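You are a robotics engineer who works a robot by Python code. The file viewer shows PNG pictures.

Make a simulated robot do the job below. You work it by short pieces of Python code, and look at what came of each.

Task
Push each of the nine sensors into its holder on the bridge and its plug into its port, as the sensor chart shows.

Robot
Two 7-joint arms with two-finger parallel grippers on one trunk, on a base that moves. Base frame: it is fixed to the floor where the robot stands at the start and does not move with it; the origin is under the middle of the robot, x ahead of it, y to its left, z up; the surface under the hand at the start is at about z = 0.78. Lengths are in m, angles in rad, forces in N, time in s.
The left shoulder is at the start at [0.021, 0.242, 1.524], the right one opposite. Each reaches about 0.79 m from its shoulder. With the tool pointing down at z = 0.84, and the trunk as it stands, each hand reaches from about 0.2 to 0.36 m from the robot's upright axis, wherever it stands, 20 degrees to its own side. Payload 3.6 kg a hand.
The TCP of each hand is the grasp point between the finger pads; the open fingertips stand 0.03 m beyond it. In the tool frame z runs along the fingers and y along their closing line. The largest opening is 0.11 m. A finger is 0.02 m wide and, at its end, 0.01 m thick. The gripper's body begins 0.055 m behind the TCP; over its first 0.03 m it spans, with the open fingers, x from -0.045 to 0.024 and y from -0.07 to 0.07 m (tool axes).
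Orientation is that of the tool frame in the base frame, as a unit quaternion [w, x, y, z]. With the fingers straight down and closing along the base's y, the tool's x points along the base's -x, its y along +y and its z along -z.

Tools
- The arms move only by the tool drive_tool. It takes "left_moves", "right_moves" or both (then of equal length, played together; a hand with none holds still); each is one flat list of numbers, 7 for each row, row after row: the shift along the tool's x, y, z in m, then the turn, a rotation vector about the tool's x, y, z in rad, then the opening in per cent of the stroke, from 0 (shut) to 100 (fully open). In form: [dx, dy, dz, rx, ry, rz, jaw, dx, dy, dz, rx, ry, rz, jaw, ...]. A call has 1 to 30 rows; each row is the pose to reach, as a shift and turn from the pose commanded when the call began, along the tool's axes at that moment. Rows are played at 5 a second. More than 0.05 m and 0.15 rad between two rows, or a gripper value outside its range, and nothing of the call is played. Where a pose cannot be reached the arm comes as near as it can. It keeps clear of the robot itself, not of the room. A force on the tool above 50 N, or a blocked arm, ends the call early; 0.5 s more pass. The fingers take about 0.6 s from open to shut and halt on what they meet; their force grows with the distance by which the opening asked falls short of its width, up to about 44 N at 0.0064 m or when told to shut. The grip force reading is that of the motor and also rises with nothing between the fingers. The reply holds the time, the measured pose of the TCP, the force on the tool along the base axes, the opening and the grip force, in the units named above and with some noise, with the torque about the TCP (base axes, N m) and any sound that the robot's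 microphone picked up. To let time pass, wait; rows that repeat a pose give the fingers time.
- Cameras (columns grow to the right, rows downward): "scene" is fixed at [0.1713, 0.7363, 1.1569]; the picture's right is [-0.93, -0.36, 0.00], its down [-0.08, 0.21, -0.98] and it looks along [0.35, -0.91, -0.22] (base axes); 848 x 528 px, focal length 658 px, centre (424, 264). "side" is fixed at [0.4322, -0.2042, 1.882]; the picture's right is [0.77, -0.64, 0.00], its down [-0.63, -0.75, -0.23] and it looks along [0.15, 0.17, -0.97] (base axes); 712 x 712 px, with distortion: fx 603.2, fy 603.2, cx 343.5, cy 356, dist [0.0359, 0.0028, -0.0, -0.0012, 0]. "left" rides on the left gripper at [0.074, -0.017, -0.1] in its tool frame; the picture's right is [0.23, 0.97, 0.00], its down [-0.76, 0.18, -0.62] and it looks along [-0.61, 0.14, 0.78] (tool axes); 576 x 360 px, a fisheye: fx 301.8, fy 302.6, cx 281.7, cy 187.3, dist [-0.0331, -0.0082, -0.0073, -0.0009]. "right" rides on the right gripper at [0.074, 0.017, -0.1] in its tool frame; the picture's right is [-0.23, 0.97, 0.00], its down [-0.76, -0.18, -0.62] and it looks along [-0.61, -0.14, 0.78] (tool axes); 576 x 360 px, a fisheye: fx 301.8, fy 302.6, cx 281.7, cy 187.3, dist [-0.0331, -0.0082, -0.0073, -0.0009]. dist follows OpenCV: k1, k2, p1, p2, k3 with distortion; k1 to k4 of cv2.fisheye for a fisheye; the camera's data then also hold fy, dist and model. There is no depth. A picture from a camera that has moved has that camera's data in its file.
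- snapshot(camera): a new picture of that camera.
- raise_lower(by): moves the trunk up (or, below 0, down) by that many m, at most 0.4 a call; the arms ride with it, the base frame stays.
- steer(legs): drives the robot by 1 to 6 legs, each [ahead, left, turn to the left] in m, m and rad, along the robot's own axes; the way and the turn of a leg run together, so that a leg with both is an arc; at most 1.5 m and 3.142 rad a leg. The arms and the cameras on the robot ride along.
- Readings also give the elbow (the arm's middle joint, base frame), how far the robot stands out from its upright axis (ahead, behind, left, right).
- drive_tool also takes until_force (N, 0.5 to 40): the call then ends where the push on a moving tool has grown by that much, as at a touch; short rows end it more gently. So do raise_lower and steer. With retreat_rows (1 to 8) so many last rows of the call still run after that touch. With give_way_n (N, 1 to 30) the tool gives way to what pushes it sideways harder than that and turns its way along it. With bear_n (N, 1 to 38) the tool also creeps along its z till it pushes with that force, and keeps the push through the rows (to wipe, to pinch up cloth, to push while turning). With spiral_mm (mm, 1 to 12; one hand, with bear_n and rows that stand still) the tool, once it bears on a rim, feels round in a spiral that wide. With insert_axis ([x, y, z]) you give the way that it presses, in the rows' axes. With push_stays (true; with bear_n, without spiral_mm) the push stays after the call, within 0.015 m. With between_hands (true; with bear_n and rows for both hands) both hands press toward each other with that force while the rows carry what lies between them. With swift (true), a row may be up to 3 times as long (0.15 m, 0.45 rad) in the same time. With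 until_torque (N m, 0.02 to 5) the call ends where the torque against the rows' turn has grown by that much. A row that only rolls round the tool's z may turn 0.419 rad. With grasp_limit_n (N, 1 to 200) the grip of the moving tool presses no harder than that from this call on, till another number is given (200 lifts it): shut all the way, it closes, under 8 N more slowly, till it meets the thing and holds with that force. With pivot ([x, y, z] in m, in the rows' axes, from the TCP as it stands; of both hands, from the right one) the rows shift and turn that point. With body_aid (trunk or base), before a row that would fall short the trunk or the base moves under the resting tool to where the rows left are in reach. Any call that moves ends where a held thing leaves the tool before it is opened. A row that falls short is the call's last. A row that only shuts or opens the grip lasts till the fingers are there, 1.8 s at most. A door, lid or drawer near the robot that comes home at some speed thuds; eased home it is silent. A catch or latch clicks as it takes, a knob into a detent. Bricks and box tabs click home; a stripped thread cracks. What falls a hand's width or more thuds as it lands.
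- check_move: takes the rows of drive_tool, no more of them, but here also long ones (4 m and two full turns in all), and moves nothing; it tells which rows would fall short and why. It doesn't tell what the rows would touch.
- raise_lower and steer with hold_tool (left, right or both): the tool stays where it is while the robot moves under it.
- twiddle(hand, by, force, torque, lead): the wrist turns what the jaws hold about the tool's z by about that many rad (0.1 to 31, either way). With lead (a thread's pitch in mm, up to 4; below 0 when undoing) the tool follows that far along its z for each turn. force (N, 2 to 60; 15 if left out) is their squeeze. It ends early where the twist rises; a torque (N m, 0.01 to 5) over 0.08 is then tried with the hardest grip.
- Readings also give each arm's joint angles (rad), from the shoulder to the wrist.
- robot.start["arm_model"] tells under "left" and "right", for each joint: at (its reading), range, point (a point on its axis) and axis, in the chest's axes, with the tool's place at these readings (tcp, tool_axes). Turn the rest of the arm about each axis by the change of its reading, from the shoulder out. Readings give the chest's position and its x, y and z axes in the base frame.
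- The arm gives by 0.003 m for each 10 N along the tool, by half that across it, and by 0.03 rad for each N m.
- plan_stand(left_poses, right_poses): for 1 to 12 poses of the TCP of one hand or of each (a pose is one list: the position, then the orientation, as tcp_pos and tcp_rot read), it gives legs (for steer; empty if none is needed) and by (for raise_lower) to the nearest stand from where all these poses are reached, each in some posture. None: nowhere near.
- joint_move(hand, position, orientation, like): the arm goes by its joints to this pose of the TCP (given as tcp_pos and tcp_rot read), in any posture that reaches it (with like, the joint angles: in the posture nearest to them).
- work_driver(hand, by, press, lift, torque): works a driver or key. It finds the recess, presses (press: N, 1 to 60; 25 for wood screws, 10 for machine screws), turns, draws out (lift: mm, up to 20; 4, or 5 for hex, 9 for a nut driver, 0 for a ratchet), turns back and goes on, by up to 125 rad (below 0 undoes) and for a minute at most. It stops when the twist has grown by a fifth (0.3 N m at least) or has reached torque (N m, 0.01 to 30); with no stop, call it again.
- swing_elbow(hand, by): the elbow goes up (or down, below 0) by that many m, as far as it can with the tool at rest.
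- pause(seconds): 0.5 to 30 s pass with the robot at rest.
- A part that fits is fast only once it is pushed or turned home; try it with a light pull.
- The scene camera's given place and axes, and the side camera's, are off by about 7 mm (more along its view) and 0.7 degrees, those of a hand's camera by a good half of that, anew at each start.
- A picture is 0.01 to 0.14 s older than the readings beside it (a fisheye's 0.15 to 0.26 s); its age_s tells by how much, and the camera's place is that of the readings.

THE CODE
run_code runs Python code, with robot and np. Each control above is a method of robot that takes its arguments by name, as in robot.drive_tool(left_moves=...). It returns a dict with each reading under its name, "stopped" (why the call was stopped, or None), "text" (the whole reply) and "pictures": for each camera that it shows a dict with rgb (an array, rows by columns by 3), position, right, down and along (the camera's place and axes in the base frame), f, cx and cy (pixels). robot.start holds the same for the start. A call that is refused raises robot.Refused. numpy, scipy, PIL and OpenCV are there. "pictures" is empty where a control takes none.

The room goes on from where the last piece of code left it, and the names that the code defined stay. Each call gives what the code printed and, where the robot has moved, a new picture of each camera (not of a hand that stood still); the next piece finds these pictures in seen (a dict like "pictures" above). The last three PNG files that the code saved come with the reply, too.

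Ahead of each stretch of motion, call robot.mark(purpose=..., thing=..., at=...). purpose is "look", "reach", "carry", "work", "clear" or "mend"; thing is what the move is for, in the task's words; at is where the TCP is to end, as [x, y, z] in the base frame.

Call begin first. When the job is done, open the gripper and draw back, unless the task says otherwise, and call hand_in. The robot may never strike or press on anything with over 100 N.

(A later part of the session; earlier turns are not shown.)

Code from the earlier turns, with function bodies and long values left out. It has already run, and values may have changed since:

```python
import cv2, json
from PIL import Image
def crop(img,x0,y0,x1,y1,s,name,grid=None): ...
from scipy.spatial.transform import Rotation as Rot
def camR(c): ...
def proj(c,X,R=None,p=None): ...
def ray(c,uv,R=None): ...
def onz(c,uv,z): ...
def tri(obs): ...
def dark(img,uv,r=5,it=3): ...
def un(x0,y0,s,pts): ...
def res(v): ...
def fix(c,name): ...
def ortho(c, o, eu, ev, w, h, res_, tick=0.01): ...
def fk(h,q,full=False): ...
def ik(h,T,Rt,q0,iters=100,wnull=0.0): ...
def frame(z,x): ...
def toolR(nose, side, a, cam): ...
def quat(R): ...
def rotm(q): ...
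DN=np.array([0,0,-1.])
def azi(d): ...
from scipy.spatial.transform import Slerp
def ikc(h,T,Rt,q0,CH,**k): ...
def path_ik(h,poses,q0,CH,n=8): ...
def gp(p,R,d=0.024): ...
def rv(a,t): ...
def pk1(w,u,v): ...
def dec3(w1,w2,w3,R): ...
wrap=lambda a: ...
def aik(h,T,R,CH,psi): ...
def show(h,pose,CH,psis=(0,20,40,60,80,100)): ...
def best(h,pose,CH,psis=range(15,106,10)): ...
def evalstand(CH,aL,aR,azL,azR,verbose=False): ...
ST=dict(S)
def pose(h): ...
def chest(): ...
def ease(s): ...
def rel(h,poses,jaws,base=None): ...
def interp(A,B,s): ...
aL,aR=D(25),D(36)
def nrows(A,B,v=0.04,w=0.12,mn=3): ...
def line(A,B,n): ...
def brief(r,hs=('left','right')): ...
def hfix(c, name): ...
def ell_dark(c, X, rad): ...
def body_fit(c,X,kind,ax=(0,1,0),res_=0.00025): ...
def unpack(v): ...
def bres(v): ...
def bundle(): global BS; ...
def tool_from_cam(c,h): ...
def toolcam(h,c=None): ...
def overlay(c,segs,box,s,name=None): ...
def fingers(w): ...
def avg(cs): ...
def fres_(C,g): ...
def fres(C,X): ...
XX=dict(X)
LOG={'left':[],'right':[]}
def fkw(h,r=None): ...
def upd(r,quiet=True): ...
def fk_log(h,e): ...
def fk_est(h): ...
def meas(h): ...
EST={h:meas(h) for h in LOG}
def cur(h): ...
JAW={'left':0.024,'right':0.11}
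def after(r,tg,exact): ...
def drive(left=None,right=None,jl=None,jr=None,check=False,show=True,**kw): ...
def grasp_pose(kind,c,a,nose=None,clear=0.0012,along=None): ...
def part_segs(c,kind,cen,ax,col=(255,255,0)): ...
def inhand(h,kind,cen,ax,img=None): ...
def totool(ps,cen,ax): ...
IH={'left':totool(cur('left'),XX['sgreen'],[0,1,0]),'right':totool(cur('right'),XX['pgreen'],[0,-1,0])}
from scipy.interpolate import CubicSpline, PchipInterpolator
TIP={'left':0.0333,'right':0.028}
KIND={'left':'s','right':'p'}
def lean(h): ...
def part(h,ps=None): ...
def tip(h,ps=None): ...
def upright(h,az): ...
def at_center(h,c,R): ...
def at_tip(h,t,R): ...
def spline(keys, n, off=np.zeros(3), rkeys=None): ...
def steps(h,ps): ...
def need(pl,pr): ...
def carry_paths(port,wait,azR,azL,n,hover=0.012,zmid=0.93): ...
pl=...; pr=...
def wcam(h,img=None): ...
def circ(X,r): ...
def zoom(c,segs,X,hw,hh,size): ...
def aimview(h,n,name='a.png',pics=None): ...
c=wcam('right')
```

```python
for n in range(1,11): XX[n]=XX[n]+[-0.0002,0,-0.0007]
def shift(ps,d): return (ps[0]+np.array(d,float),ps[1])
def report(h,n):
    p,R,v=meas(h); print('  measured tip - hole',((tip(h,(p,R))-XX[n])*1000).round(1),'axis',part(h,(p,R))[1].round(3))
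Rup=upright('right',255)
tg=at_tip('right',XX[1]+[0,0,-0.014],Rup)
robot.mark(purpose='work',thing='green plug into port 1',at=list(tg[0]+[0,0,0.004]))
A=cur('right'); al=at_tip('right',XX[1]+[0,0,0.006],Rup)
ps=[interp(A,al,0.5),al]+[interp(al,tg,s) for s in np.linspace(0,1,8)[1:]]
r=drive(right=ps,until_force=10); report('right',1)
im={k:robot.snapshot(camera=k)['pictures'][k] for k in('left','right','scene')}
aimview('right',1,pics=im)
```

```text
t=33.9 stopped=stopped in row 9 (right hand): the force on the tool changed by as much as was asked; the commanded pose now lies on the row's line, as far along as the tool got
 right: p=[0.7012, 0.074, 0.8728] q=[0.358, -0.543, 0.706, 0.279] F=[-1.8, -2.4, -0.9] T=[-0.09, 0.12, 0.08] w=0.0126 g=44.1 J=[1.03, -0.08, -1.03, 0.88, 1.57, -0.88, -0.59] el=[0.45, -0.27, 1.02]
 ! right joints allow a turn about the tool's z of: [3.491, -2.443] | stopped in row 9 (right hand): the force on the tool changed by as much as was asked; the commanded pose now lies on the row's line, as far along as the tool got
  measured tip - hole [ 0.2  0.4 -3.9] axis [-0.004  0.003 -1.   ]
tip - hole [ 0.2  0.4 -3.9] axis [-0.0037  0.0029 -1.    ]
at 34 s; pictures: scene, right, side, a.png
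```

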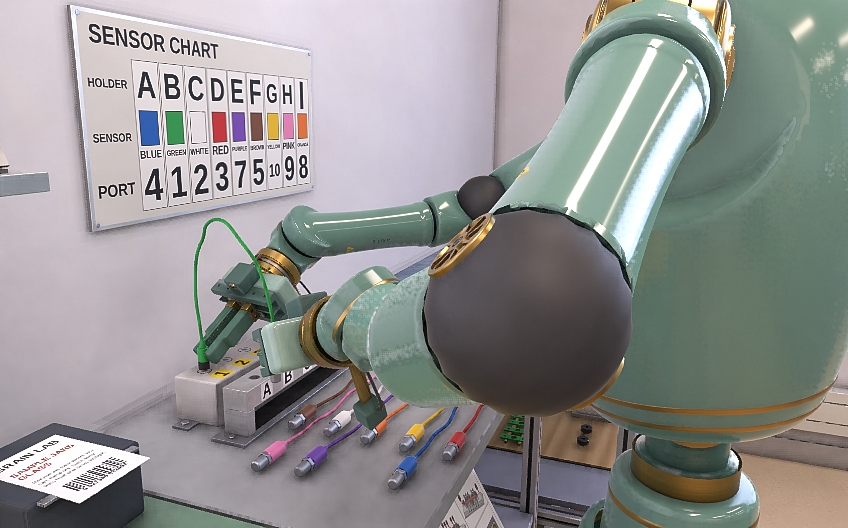

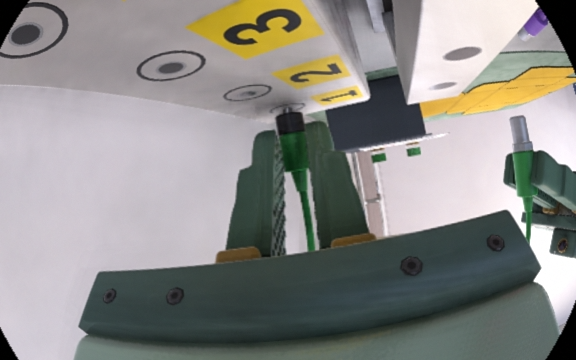

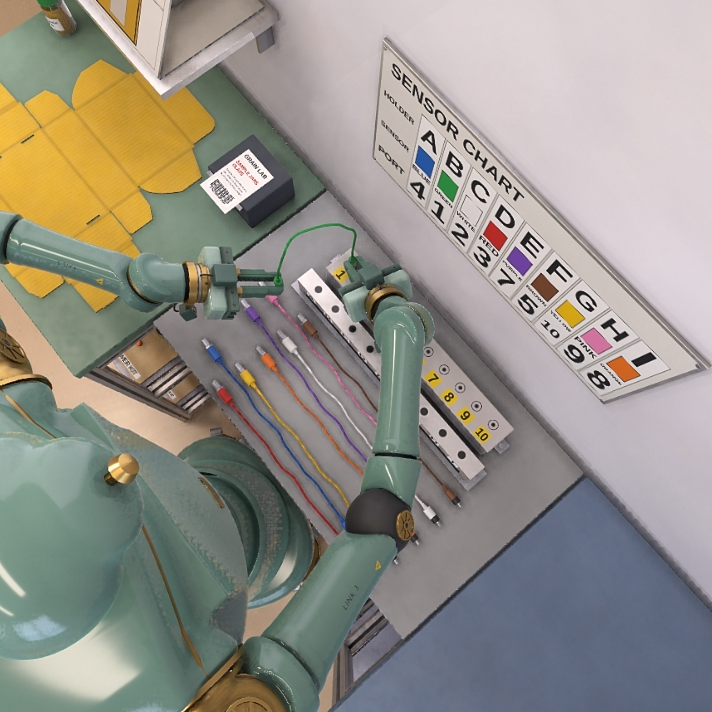

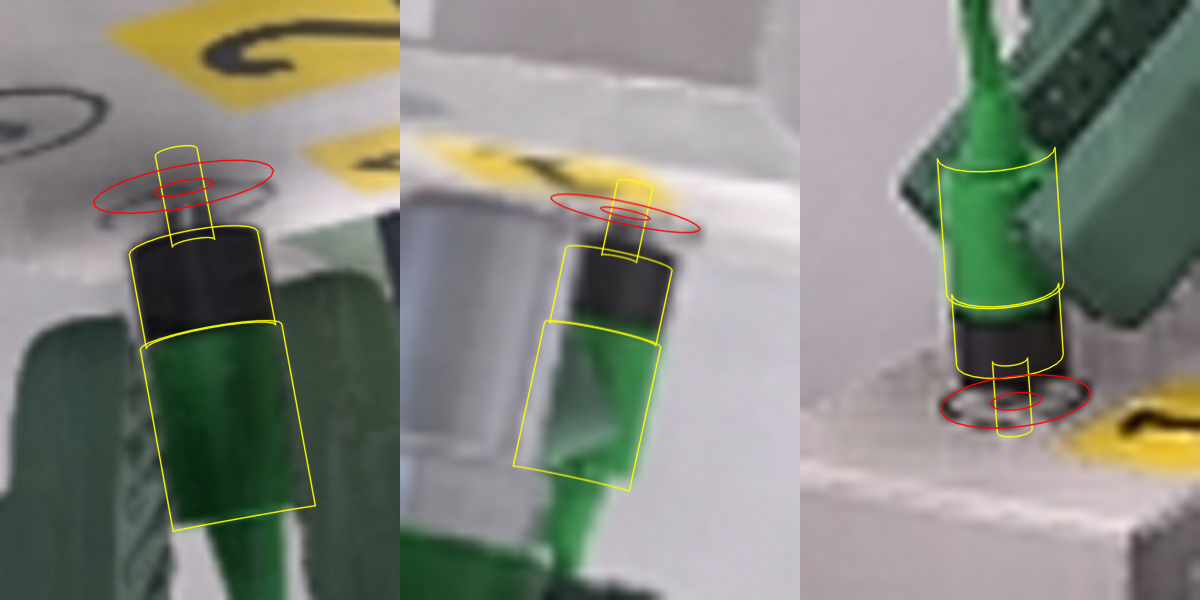

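```python
robot.mark(purpose='work',thing='green plug into port 1',at=list(cur('right')[0]+[0,0,-0.005]))
A=shift(cur('right'),[-0.0003,-0.0005,0])
r=drive(right=[A]*5,bear_n=22,insert_axis=[float(x) for x in IH['right'][1]]); report('right',1)
def pics(): return {k:robot.snapshot(camera=k)['pictures'][k] for k in('left','right','scene')}
aimview('right',1,pics=pics())
```

```text
t=35.0 stopped=None
 right: p=[0.6997, 0.0744, 0.87] q=[0.368, -0.54, 0.702, 0.284] F=[-3.3, -2.6, 20.7] T=[0.3, -0.02, 0.05] w=0.0126 g=44.0 J=[1.02, -0.08, -1.01, 0.86, 1.58, -0.86, -0.64] el=[0.45, -0.26, 1.02]
 ! right joints allow a turn about the tool's z of: [3.665, -2.269] | heard: snap
  measured tip - hole [ 0.8  1.3 -7.7] axis [ 0.006  0.025 -1.   ]
tip - hole [ 0.8  1.3 -7.7] axis [ 0.0064  0.025  -0.9997]
at 35 s; pictures: scene, right, side, a.png
```

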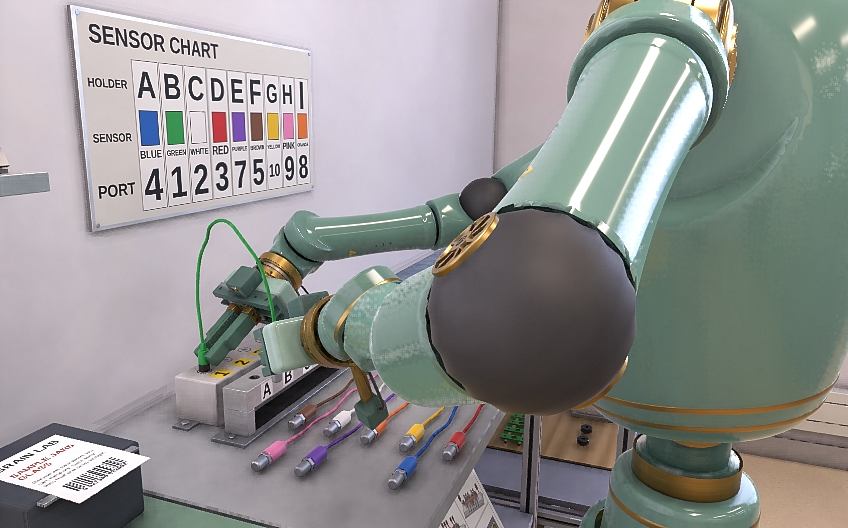

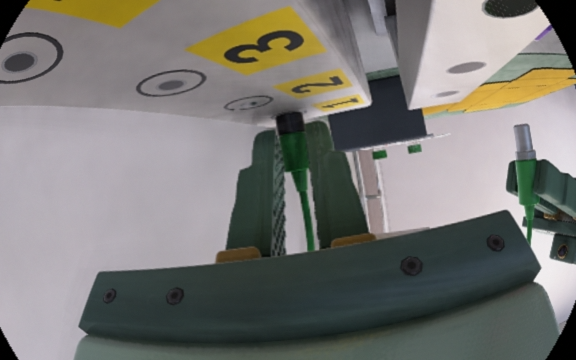

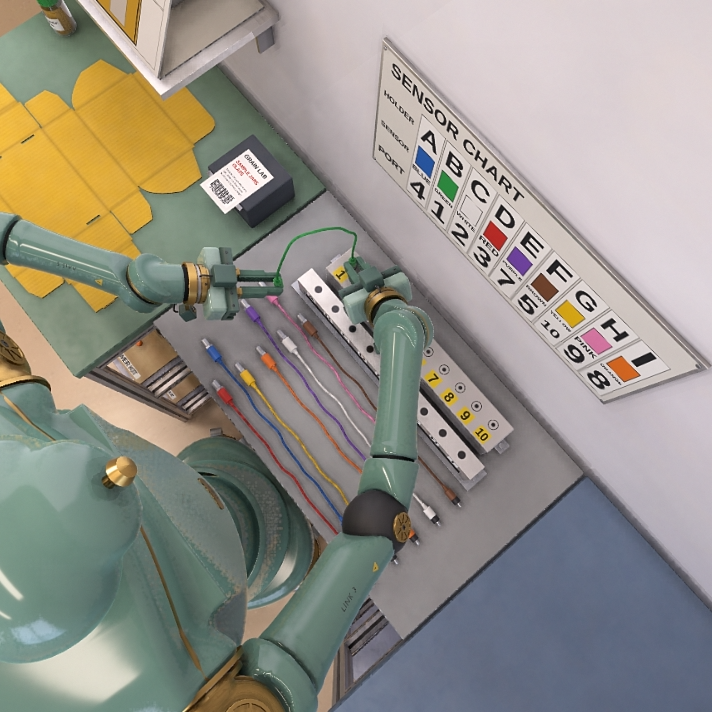

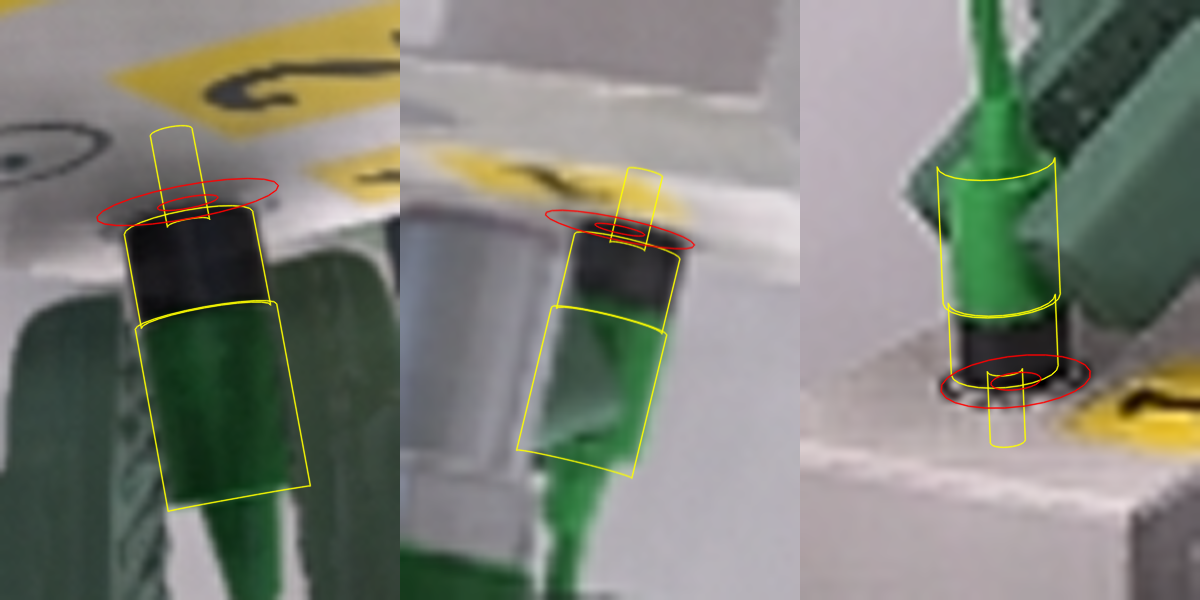

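```python
robot.mark(purpose='work',thing='green plug, light pull',at=list(cur('right')[0]))
A=cur('right')
r=drive(right=[shift(A,[0,0,0.0007]),shift(A,[0,0,0.0014]),shift(A,[0,0,0.0014])]); report('right',1)
```

```text
t=35.8 stopped=None
 right: p=[0.6997, 0.0745, 0.87] q=[0.368, -0.54, 0.702, 0.284] F=[-3.3, -1.6, 18.9] T=[0.36, 0.01, 0.07] w=0.0126 g=43.9 J=[1.02, -0.08, -1.01, 0.87, 1.58, -0.86, -0.64] el=[0.45, -0.26, 1.02]
 ! right joints allow a turn about the tool's z of: [3.665, -2.269]
  measured tip - hole [ 0.7  0.6 -8. ] axis [ 0.006  0.024 -1.   ]
at 36 s; pictures: scene, side
```

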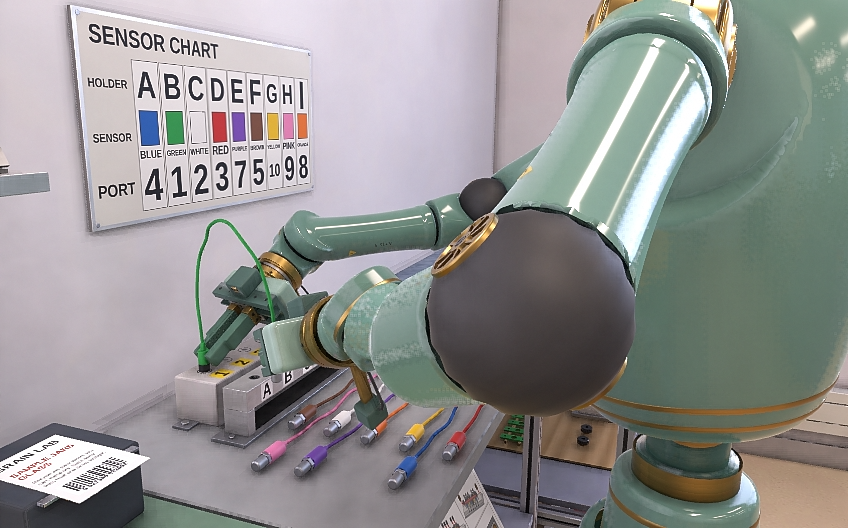

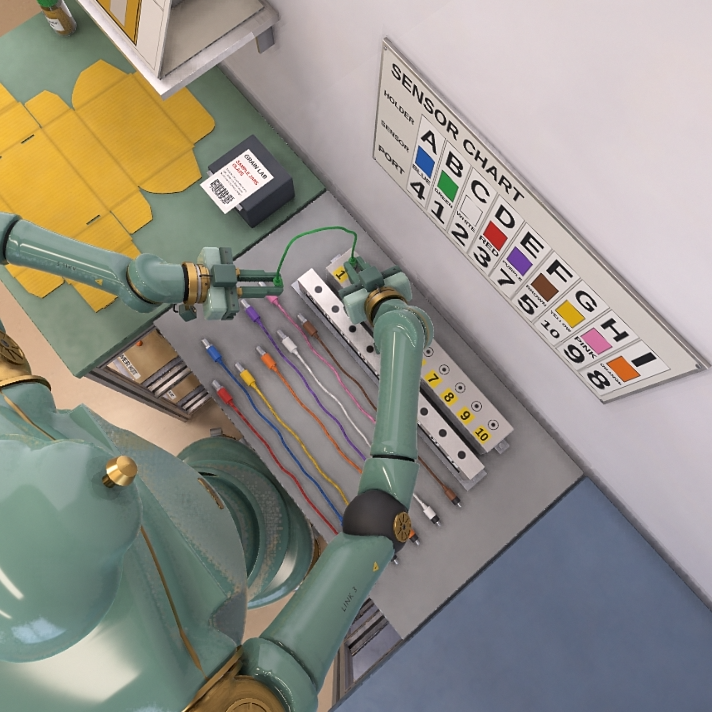

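```python
A=cur('right')
r=drive(right=[A]*5,bear_n=4,insert_axis=[float(-x) for x in IH['right'][1]]); report('right',1)
```

```text
t=37.1 stopped=None
 right: p=[0.7, 0.0759, 0.8719] q=[0.358, -0.543, 0.708, 0.277] F=[-2.4, 1.9, -4.0] T=[-0.02, 0.08, 0.03] w=0.0126 g=43.9 J=[1.03, -0.08, -1.03, 0.89, 1.56, -0.88, -0.58] el=[0.45, -0.26, 1.02]
 ! right joints allow a turn about the tool's z of: [3.491, -2.443]
  measured tip - hole [ 0.1  1.3 -5.3] axis [-0.004 -0.001 -1.   ]
at 37 s; pictures: scene, right, side
```

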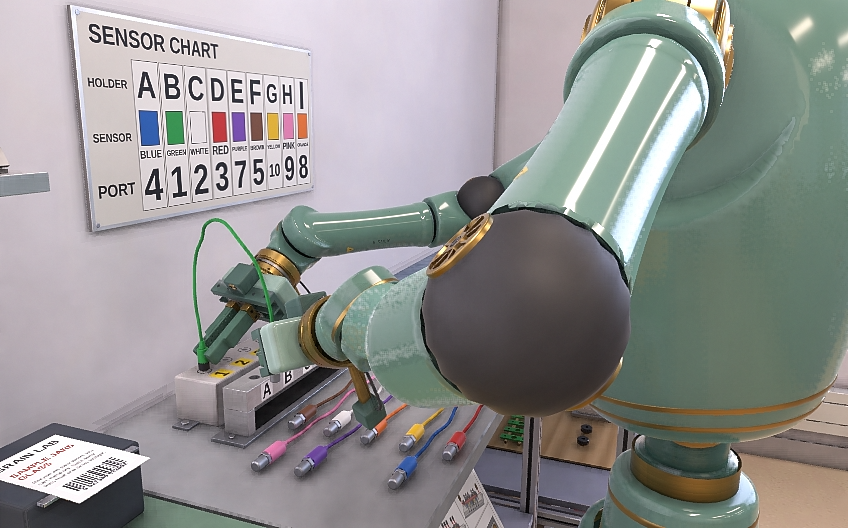

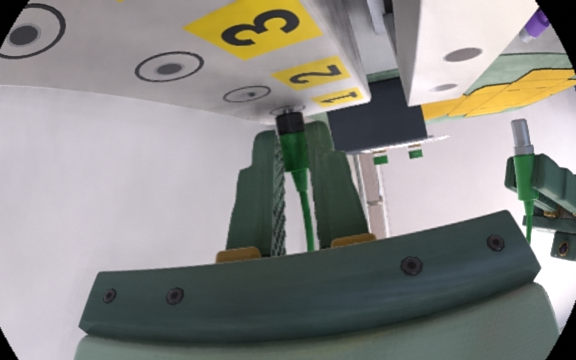

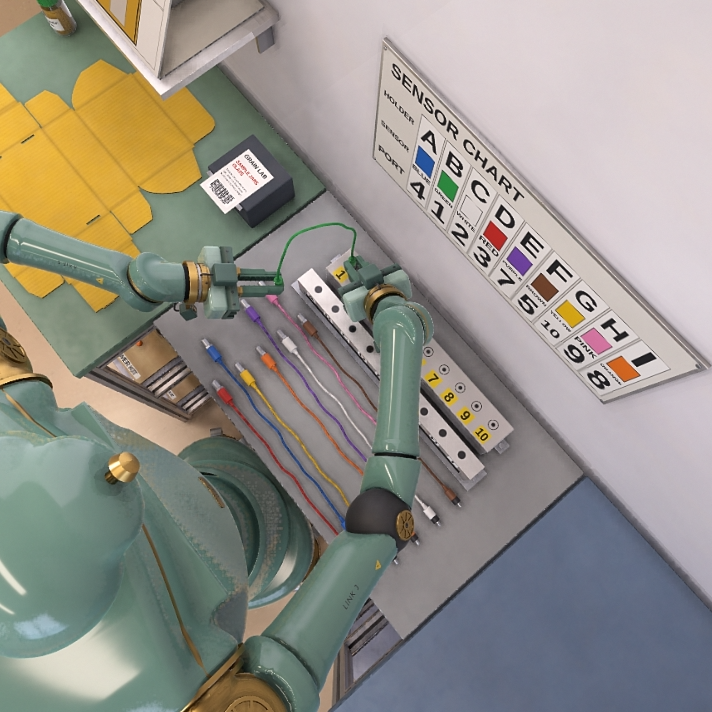

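```python
im=pics(); aimview('right',1,pics=im)
tl=[overlay(im['right'],[],(255,90,325,150),8),overlay(im['scene'],[],(185,345,220,375),16)]
Image.fromarray(np.hstack(tl)).save('b.png')
for e in LOG['right'][-6:]: print(e['t'],e['p'],(e['fk']).round(4),e['F'])
```

```text
tip - hole [ 0.1  1.3 -5.3] axis [-0.004  -0.0013 -1.    ]
26.2 [ 0.4575 -0.2357  0.8118] [ 0.4569 -0.2356  0.8131] [-0.9  0.1  1. ]
31.6 [0.7015 0.0748 0.8938] [0.7001 0.074  0.8935] [ 0.3  0.1 -0.2]
33.9 [0.7012 0.074  0.8728] [0.7003 0.0742 0.8745] [-1.8 -2.4 -0.9]
35.0 [0.6997 0.0744 0.87  ] [0.7004 0.0744 0.87  ] [-3.3 -2.6 20.7]
35.8 [0.6997 0.0745 0.87  ] [0.7004 0.0737 0.8697] [-3.3 -1.6 18.9]
37.1 [0.7    0.0759 0.8719] [0.7001 0.0754 0.8732] [-2.4  1.9 -4. ]
at 37 s; pictures: a.png, b.png
```

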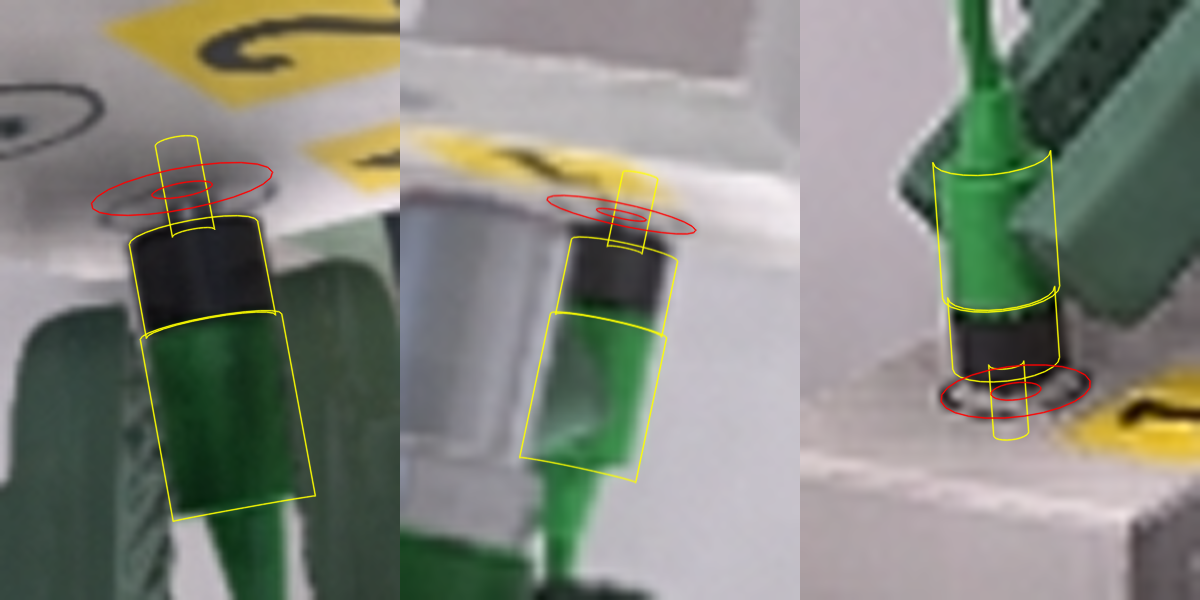

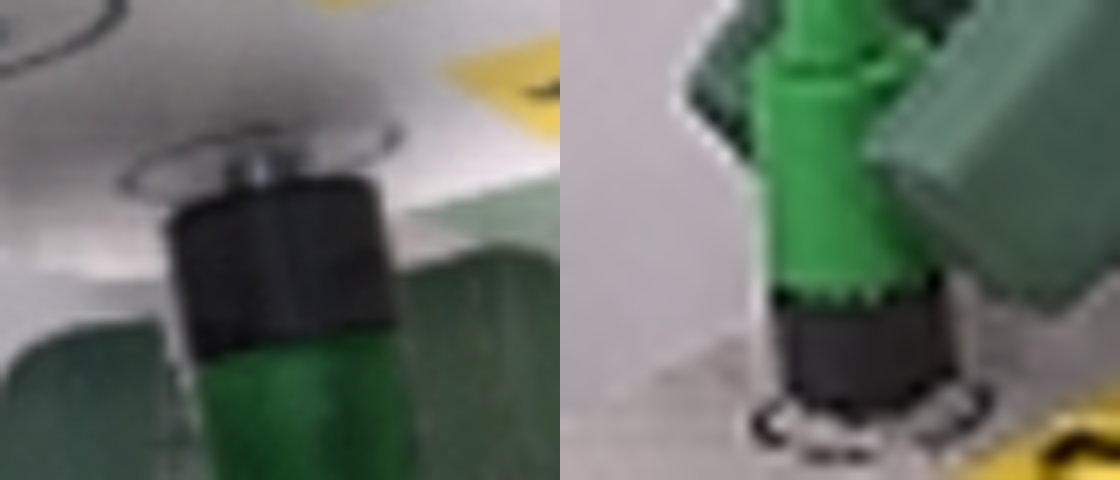

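```python
robot.mark(purpose='work',thing='green plug into port 1',at=list(cur('right')[0]+[0,0,-0.003]))
def fkz(h): return LOG[h][-1]['fk'][2]
for k in range(5):
    A=cur('right'); d=np.array([-0.0002,0.0,-0.004])
    r=drive(right=[shift(A,d/2),shift(A,d)],show=False)
    print(k,ST['right_ft_force'],round(fkz('right'),4),ST['right_tcp_pos'],[l for l in r['text'].split('\n') if 'heard' in l])
    if ST['right_ft_force'][2]>22: break
aimview('right',1,pics=pics())
```

```text
0 [-1.4, 1.1, 1.4] 0.8727 [0.6999, 0.0757, 0.8718] []
1 [-3.9, -0.3, 7.7] 0.872 [0.7, 0.0736, 0.8715] []
2 [-4.6, 0.5, 10.0] 0.8705 [0.7007, 0.0741, 0.8698] []
3 [-1.8, -0.6, 19.4] 0.8705 [0.7004, 0.0738, 0.8696] []
4 [-5.4, -2.3, 27.2] 0.8686 [0.7005, 0.0738, 0.8693] []
tip - hole [ -1.    1.  -23.2] axis [-0.0029  0.0017 -1.    ]
at 40 s; pictures: scene, right, side, a.png
```

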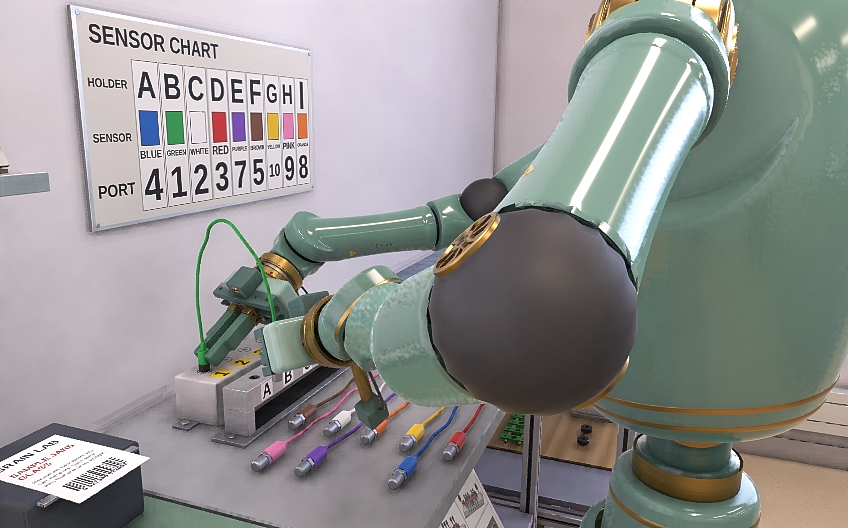

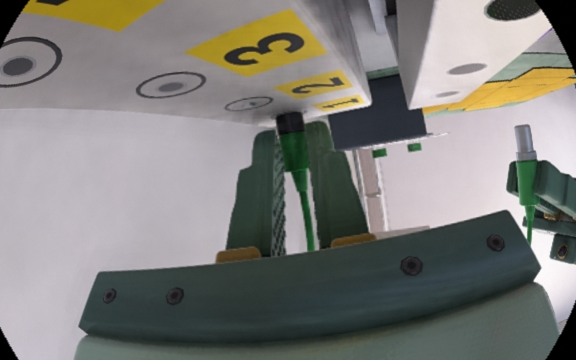

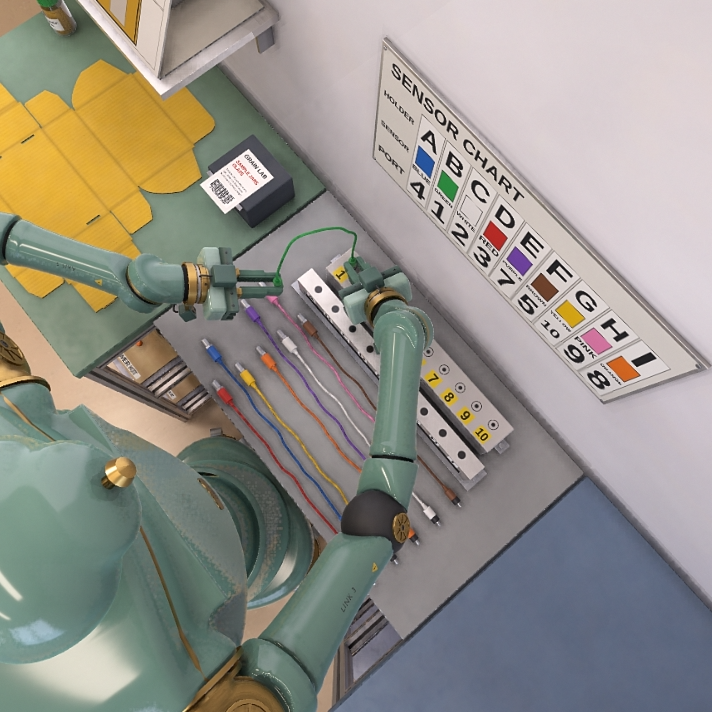

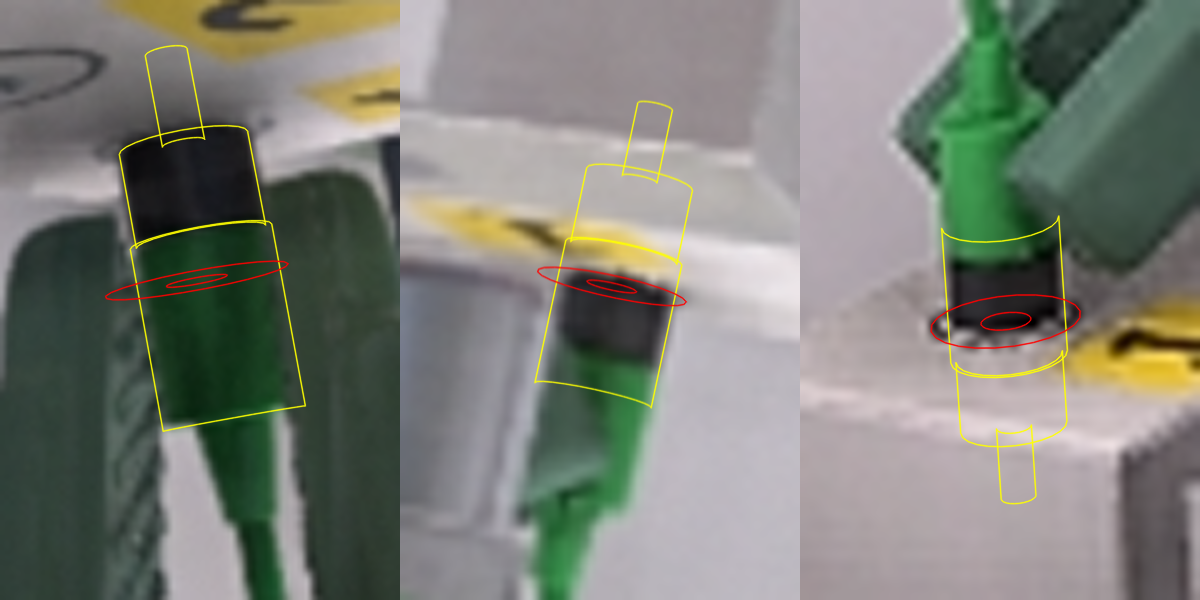

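```python
robot.mark(purpose='work',thing='green plug, light pull',at=[0.7003,0.0745,0.871])
def heard(r): return [l for l in r['text'].split('\n') if 'heard' in l]
def stepz(h,d,n=2):
    A=cur(h); d=np.array(d,float)
    r=drive(**{h:[shift(A,d*(i+1)/n) for i in range(n)]},show=False)
    print('  F',ST[h+'_ft_force'],'z',round(fkz(h),4),ST[h+'_tcp_pos'][2],heard(r)); return r
stepz('right',[0.0006,0,0.013],4); G=[robot.snapshot(camera='right')['pictures']['right']]
for k in range(5):
    if ST['right_ft_force'][2]<-4.5: break
    stepz('right',[0,0,0.002]); G.append(robot.snapshot(camera='right')['pictures']['right'])
Image.fromarray(np.hstack([overlay(g,[],(265,95,315,150),4) for g in G])).save('a.png')
```

```text
F [-4.1, 1.5, 4.9] z 0.87 0.8699 []
  F [-0.5, 2.3, -1.5] z 0.8704 0.8692 []
  F [0.9, 3.4, -2.5] z 0.8704 0.8692 []
  F [1.6, 4.2, -7.1] z 0.8716 0.8695 []
at 43 s; pictures: scene, side, a.png
```

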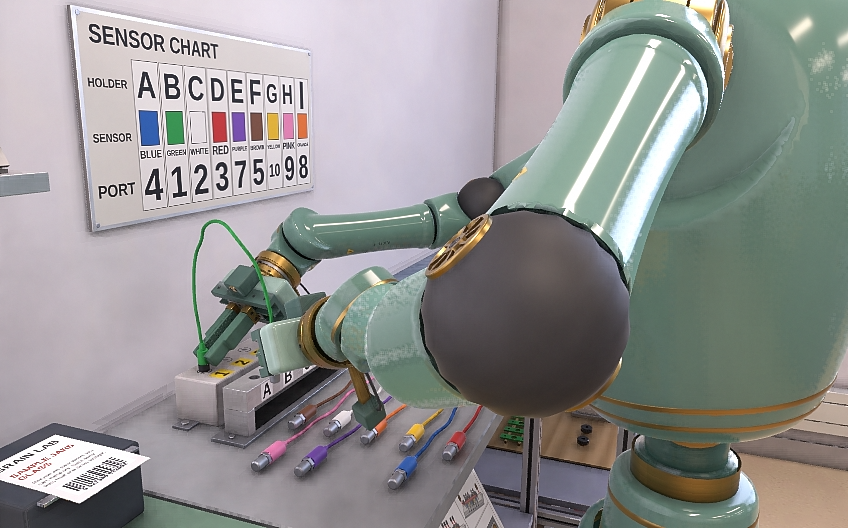

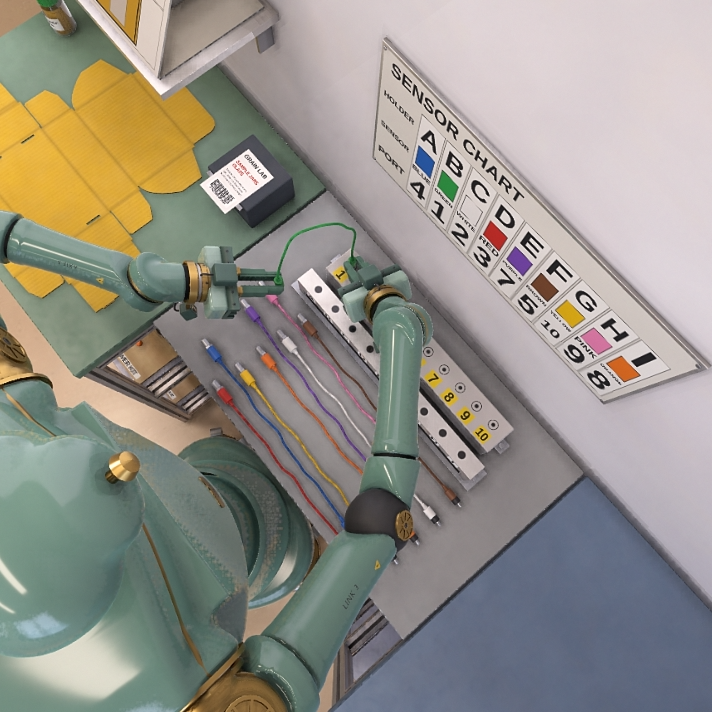

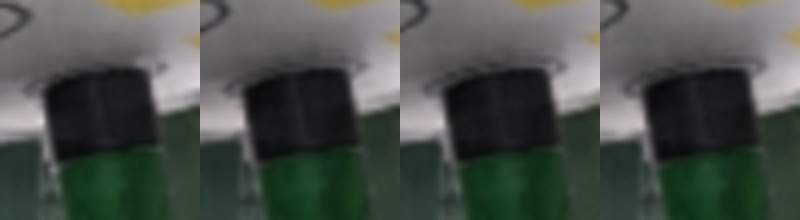

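```python
robot.mark(purpose='mend',thing='green plug, lift clear of port 1',at=[0.7003,0.074,0.882])
G=[]
for k in range(3):
    stepz('right',[0.0001,0.0003,0.002]); G.append(robot.snapshot(camera='right')['pictures']['right'])
    if fkz('right')>0.8735: break
Image.fromarray(np.hstack([overlay(g,[],(265,95,315,150),4) for g in G])).save('a.png')
```

```text
F [1.3, 4.1, -7.7] z 0.872 0.872 []
  F [-1.0, 2.9, -8.0] z 0.8733 0.8724 []
  F [-1.5, 1.7, -0.5] z 0.8792 0.8799 ['heard: pop']
at 45 s; pictures: scene, right, side, a.png
```

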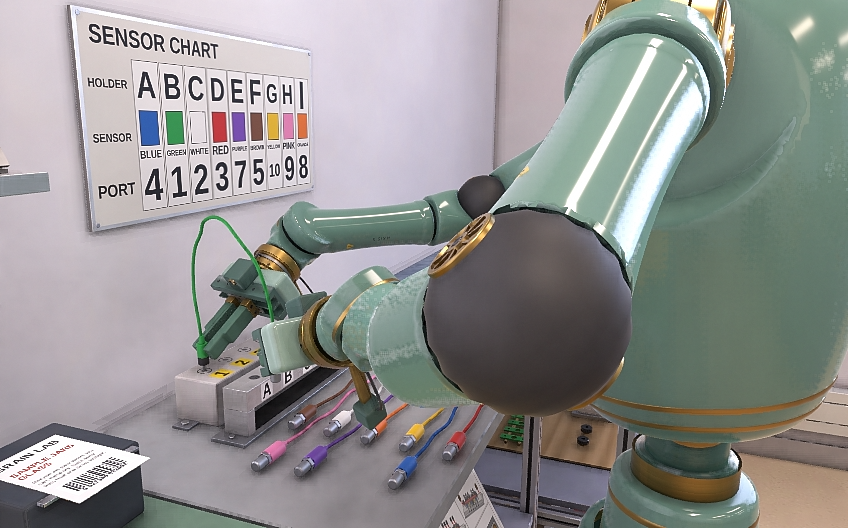

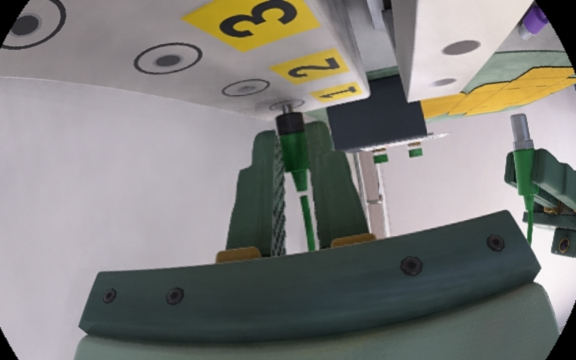

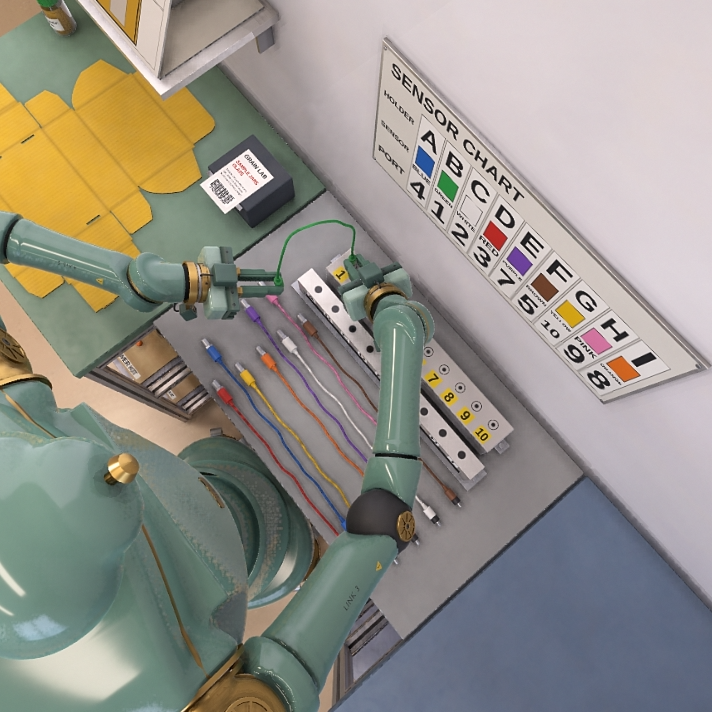

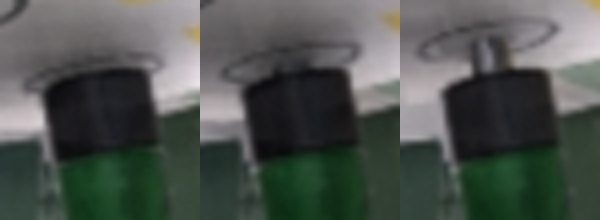

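```python
im=pics()
Image.fromarray(np.hstack([overlay(im['right'],[],(260,90,340,250),4),overlay(G[1],[],(260,90,340,250),4),overlay(G[2],[],(260,90,340,250),4),overlay(im['scene'],[],(180,300,220,380),8)])).save('a.png')
print(EST['right'][0],meas('right')[0])
```

```text
[0.70081422 0.07658643 0.87925226] [0.70098903 0.0763498  0.87888412]
at 45 s; pictures: a.png
```

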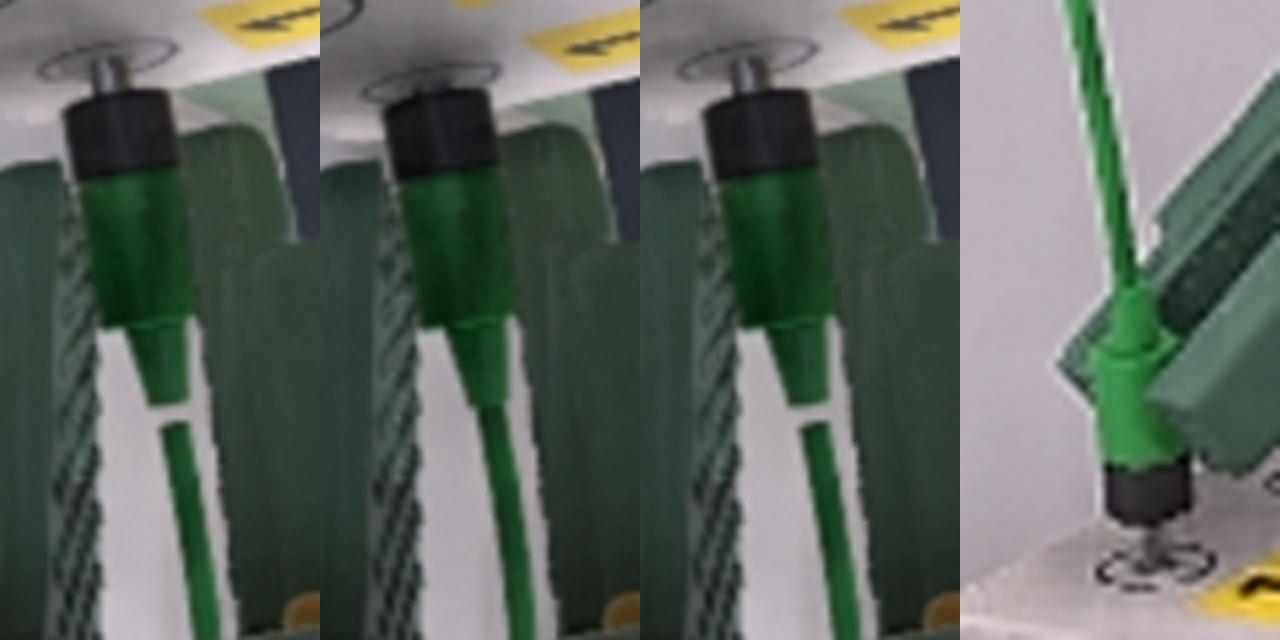

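```python
SEAT={'right':0.0085,'left':0.0153}
def press(h,n,R,xy=(0,0),force=18,pull=0.002):
    X=XX[n]+[xy[0],xy[1],0]; A=cur(h); z0=tip(h)[2]-X[2]
    al=at_tip(h,X+[0,0,min(0.004,z0)],R); tg=at_tip(h,X+[0,0,-SEAT[h]-0.016],R)
    k=max(1,int(np.ceil(np.linalg.norm(al[0]-A[0])/0.005))); m=int(np.ceil(np.linalg.norm(tg[0]-al[0])/0.004))
    ps=[interp(A,al,(i+1)/k) for i in range(k)]+[interp(al,tg,(i+1)/m) for i in range(m)]+[shift(tg,[0,0,pull])]*2
    r=drive(**{h:ps},until_force=force,retreat_rows=2,show=False)
    p,Rm,v=meas(h); d=tip(h,(p,Rm))-XX[n]
    print(f"press {h} {n}: t={r['time_s']} stop={str(r['stopped'])[:60]} F={ST[h+'_ft_force']} T={ST[h+'_ft_torque']} w={ST[h+'_width']} tip-hole={(d*1000).round(1)} {heard(r)}")
    return r,d
IH['right']=(IH['right'][0]-0.0005*IH['right'][1],IH['right'][1])
robot.mark(purpose='work',thing='green plug into port 1',at=[0.7003,0.0743,0.870])
r,d=press('right',1,upright('right',255),xy=(-0.0002,0.0))
print(r['text'])
aimview('right',1,pics=pics())
```

```text
press right 1: t=48.1 stop=None F=[-4.5, 4.5, -0.4] T=[0.18, 0.06, 0.08] w=0.0126 tip-hole=[ 0.3  1.4 -8.5] ['heard: snap']
time_s: 48.1
left_tcp_pos: [0.5548, 0.1519, 0.903]
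left_tcp_rot: [0.519, 0.219, 0.814, -0.142]
left_ft_force: [-0.3, -0.4, -0.4]
left_ft_torque: [0.03, 0.02, 0.02]
left_width: 0.0142
left_finger_force: 44.1
left_joint angles: [0.241, 1.19, -0.817, 2.257, -0.089, -0.527, 1.323]
left_elbow: [0.2305, 0.4526, 1.068]
right_tcp_pos: [0.701, 0.0754, 0.8702]
right_tcp_rot: [0.363, -0.541, 0.706, 0.276]
right_ft_force: [-4.5, 4.5, -0.4]
right_ft_torque: [0.18, 0.06, 0.08]
right_width: 0.0126
right_finger_force: 44.4
right_joint angles: [1.016, -0.079, -1.012, 0.888, 1.545, -0.873, -0.592]
right_elbow: [0.4439, -0.2637, 1.0213]
right joints allow a turn about the tool's z of: [3.491, -2.269]
a touch in row 8; it went on from row 9
trunk travel left (down, up): [-0.318, 0.445]
robot x, y, heading: [0.1291, -0.0709, 0.003]
stands out: [0.619, 0.302, 0.598, 0.301]
chest position: [0.1765, -0.07, 1.2037]
chest axes: [[0.9912, 0.0001, -0.1324], [-0.0002, 1.0, -0.0007], [0.1324, 0.0007, 0.9912]]
heard: snap
tip - hole [ -0.2   0.  -22.5] axis [-0. -0. -1.]
at 48 s; pictures: scene, right, side, a.png
```

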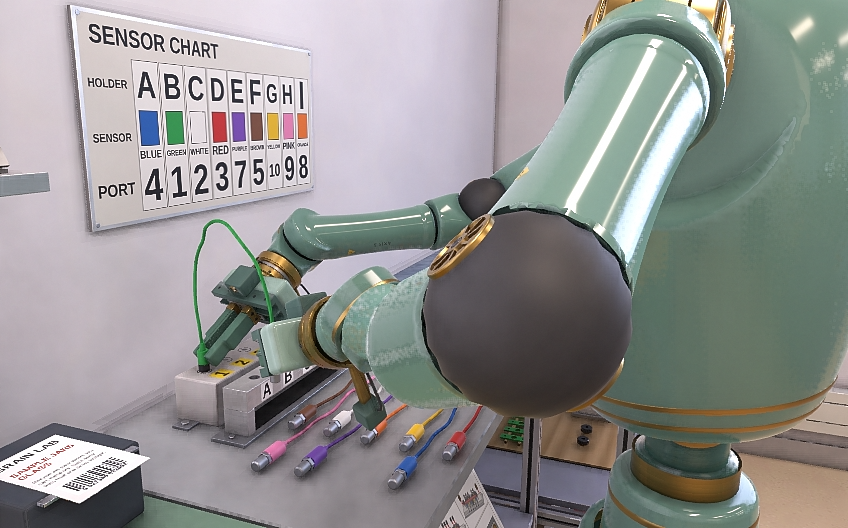

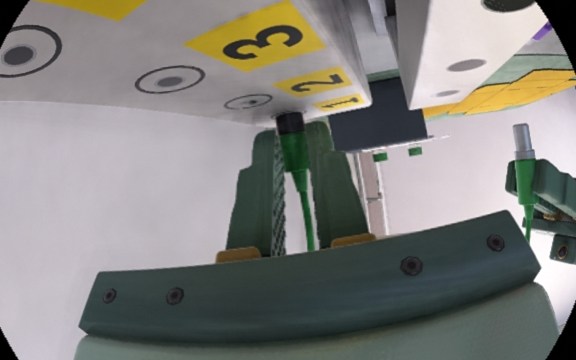

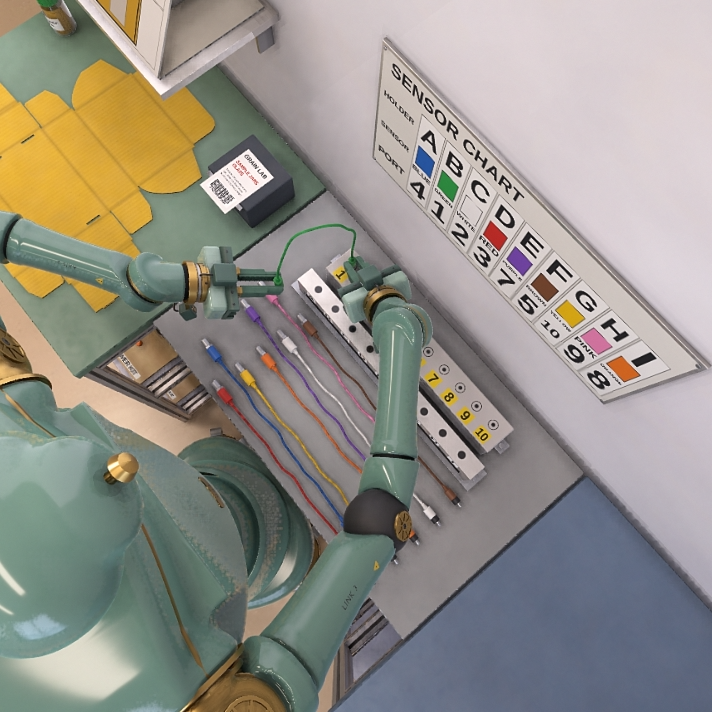

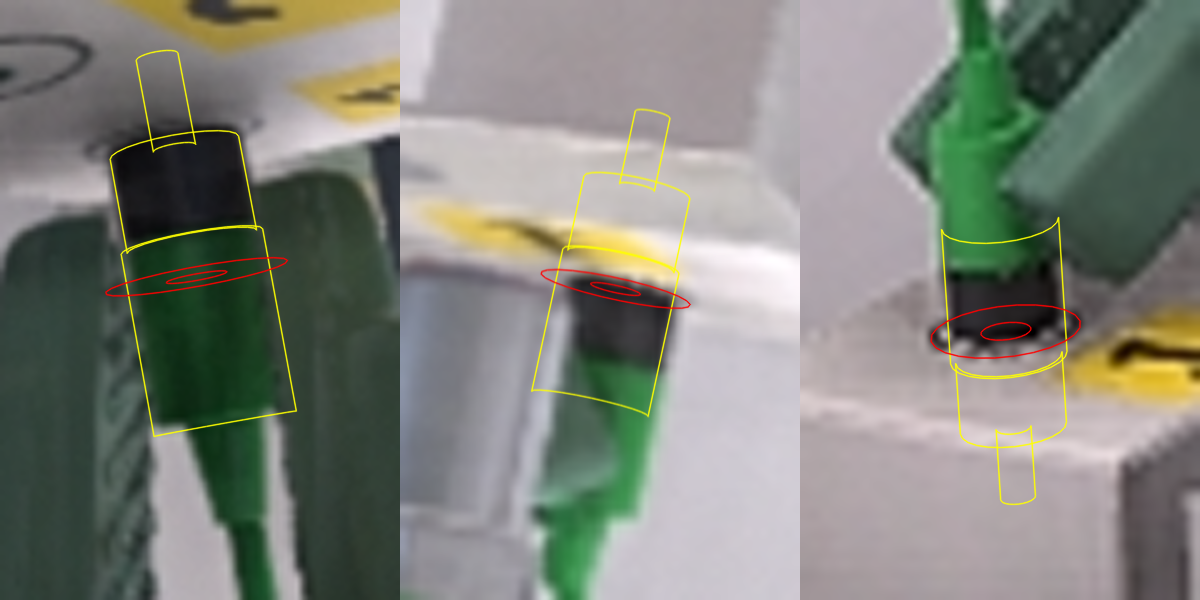

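```python
def drive(left=None,right=None,jl=None,jr=None,check=False,show=True,**kw):
    a={}; tg={}
    for h,ps,j in(('left',left,jl),('right',right,jr)):
        if ps is None: continue
        j=JAW[h] if j is None else j
        a[h+'_moves']=rel(h,ps,j,cur(h)); tg[h]=ps[-1]
        if not check: JAW[h]=j if np.isscalar(j) else j[-1]
    if check: t=robot.check_move(**a)['text']; print(t); return t
    r=robot.drive_tool(**a,**kw)
    after(r,tg,r['stopped'] is None and 'a touch in row' not in r['text'] and not({'bear_n','give_way_n'}&set(kw)))
    if show: brief(r,list(tg))
    return r
def brief(r,hs=('left','right')):
    s=f"t={r.get('time_s')} stopped={r.get('stopped')}"
    for h in hs:
        if h+'_tcp_pos' in r: s+=f"\n {h}: p={r[h+'_tcp_pos']} F={r[h+'_ft_force']} w={r[h+'_width']} g={r[h+'_finger_force']} J={np.round(r[h+'_joint angles'],2).tolist()} el={np.round(r[h+'_elbow'],2).tolist()}"
    known=('time_s','left_','right_','trunk travel','robot x','stands out','chest ','left joints allow','right joints allow')
    ex=[l for l in r['text'].split('\n') if not l.startswith(known)]
    print(s+('\n ! '+' | '.join(ex) if ex else ''))
    return r
EST['right']=meas('right')
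robot.mark(purpose='work',thing='green plug, light pull',at=list(cur('right')[0]))
stepz('right',[-0.0007,0.0008,0.0018]); EST['right']=meas('right'); report('right',1)
for n in range(1,11): XX[n]=XX[n]+[0.0002,0.0005,0]
FT=np.array([0,0,0.028])
def ftip(ps): return ps[0]+ps[1]@FT
def back_path(h,goal,n,mid=None,rs=(0.1,0.95),out=0.035):
    A=cur(h); a=ftip(A); g=ftip(goal); k1=a-out*A[1][:,2]+[0,0,0.006]
    if mid is None: mid=(k1+g)/2; mid[2]=max(k1[2],g[2])+0.03
    return spline([(0,a),(0.16,k1),(0.55,np.array(mid,float)),(1,g)],n,FT,[(0,A[1]),(rs[0],A[1]),(rs[1],goal[1]),(1,goal[1])])
def to_hole(n,az,N,start=0,hover=0.008,front=0.035):
    A=cur('left'); R=upright('left',az); c=part('left')[0]; e=XX[n]+[0,0,hover+TIP['left']]
    k=e+azi(180)*front+[0,0,0.008]
    return [A]*start+spline([(0,c),(0.6,k),(1,e)],N-start,IH['left'][0],[(0,A[1]),(0.8,R),(1,R)])
gR=grasp_pose('p',XX['pwhite'],aR,along=0.0025); preR=shift(gR,[0,0,0.04])
N=22
pr=[cur('right')]+back_path('right',preR,N); pl=to_hole('B',165,N+1,start=8)
print(steps('left',pl),steps('right',pr))
t=drive(pl,pr,0,0.024,check=True)
if 'every row' in t and ST['right_ft_force'][2]<-1.5 and fkz('right')<0.8718:
    robot.mark(purpose='carry',thing='green sensor to holder B',at=list(pl[-1][0]))
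    r=drive(pl,pr,0,[0.024]*12+[0.021]*11); aimview('left','B',pics=pics())
```

```text
F [-0.5, 3.3, -3.8] z 0.8718 0.8704 []
  measured tip - hole [-0.5  1.2 -6.4] axis [ 0.007  0.002 -1.   ]
(np.float64(0.014143655553470575), np.float64(0.027842692856588663)) (np.float64(0.03434123986885893), np.float64(0.10612773692829351))
every row is in reach
at 49 s; pictures: scene, side
```

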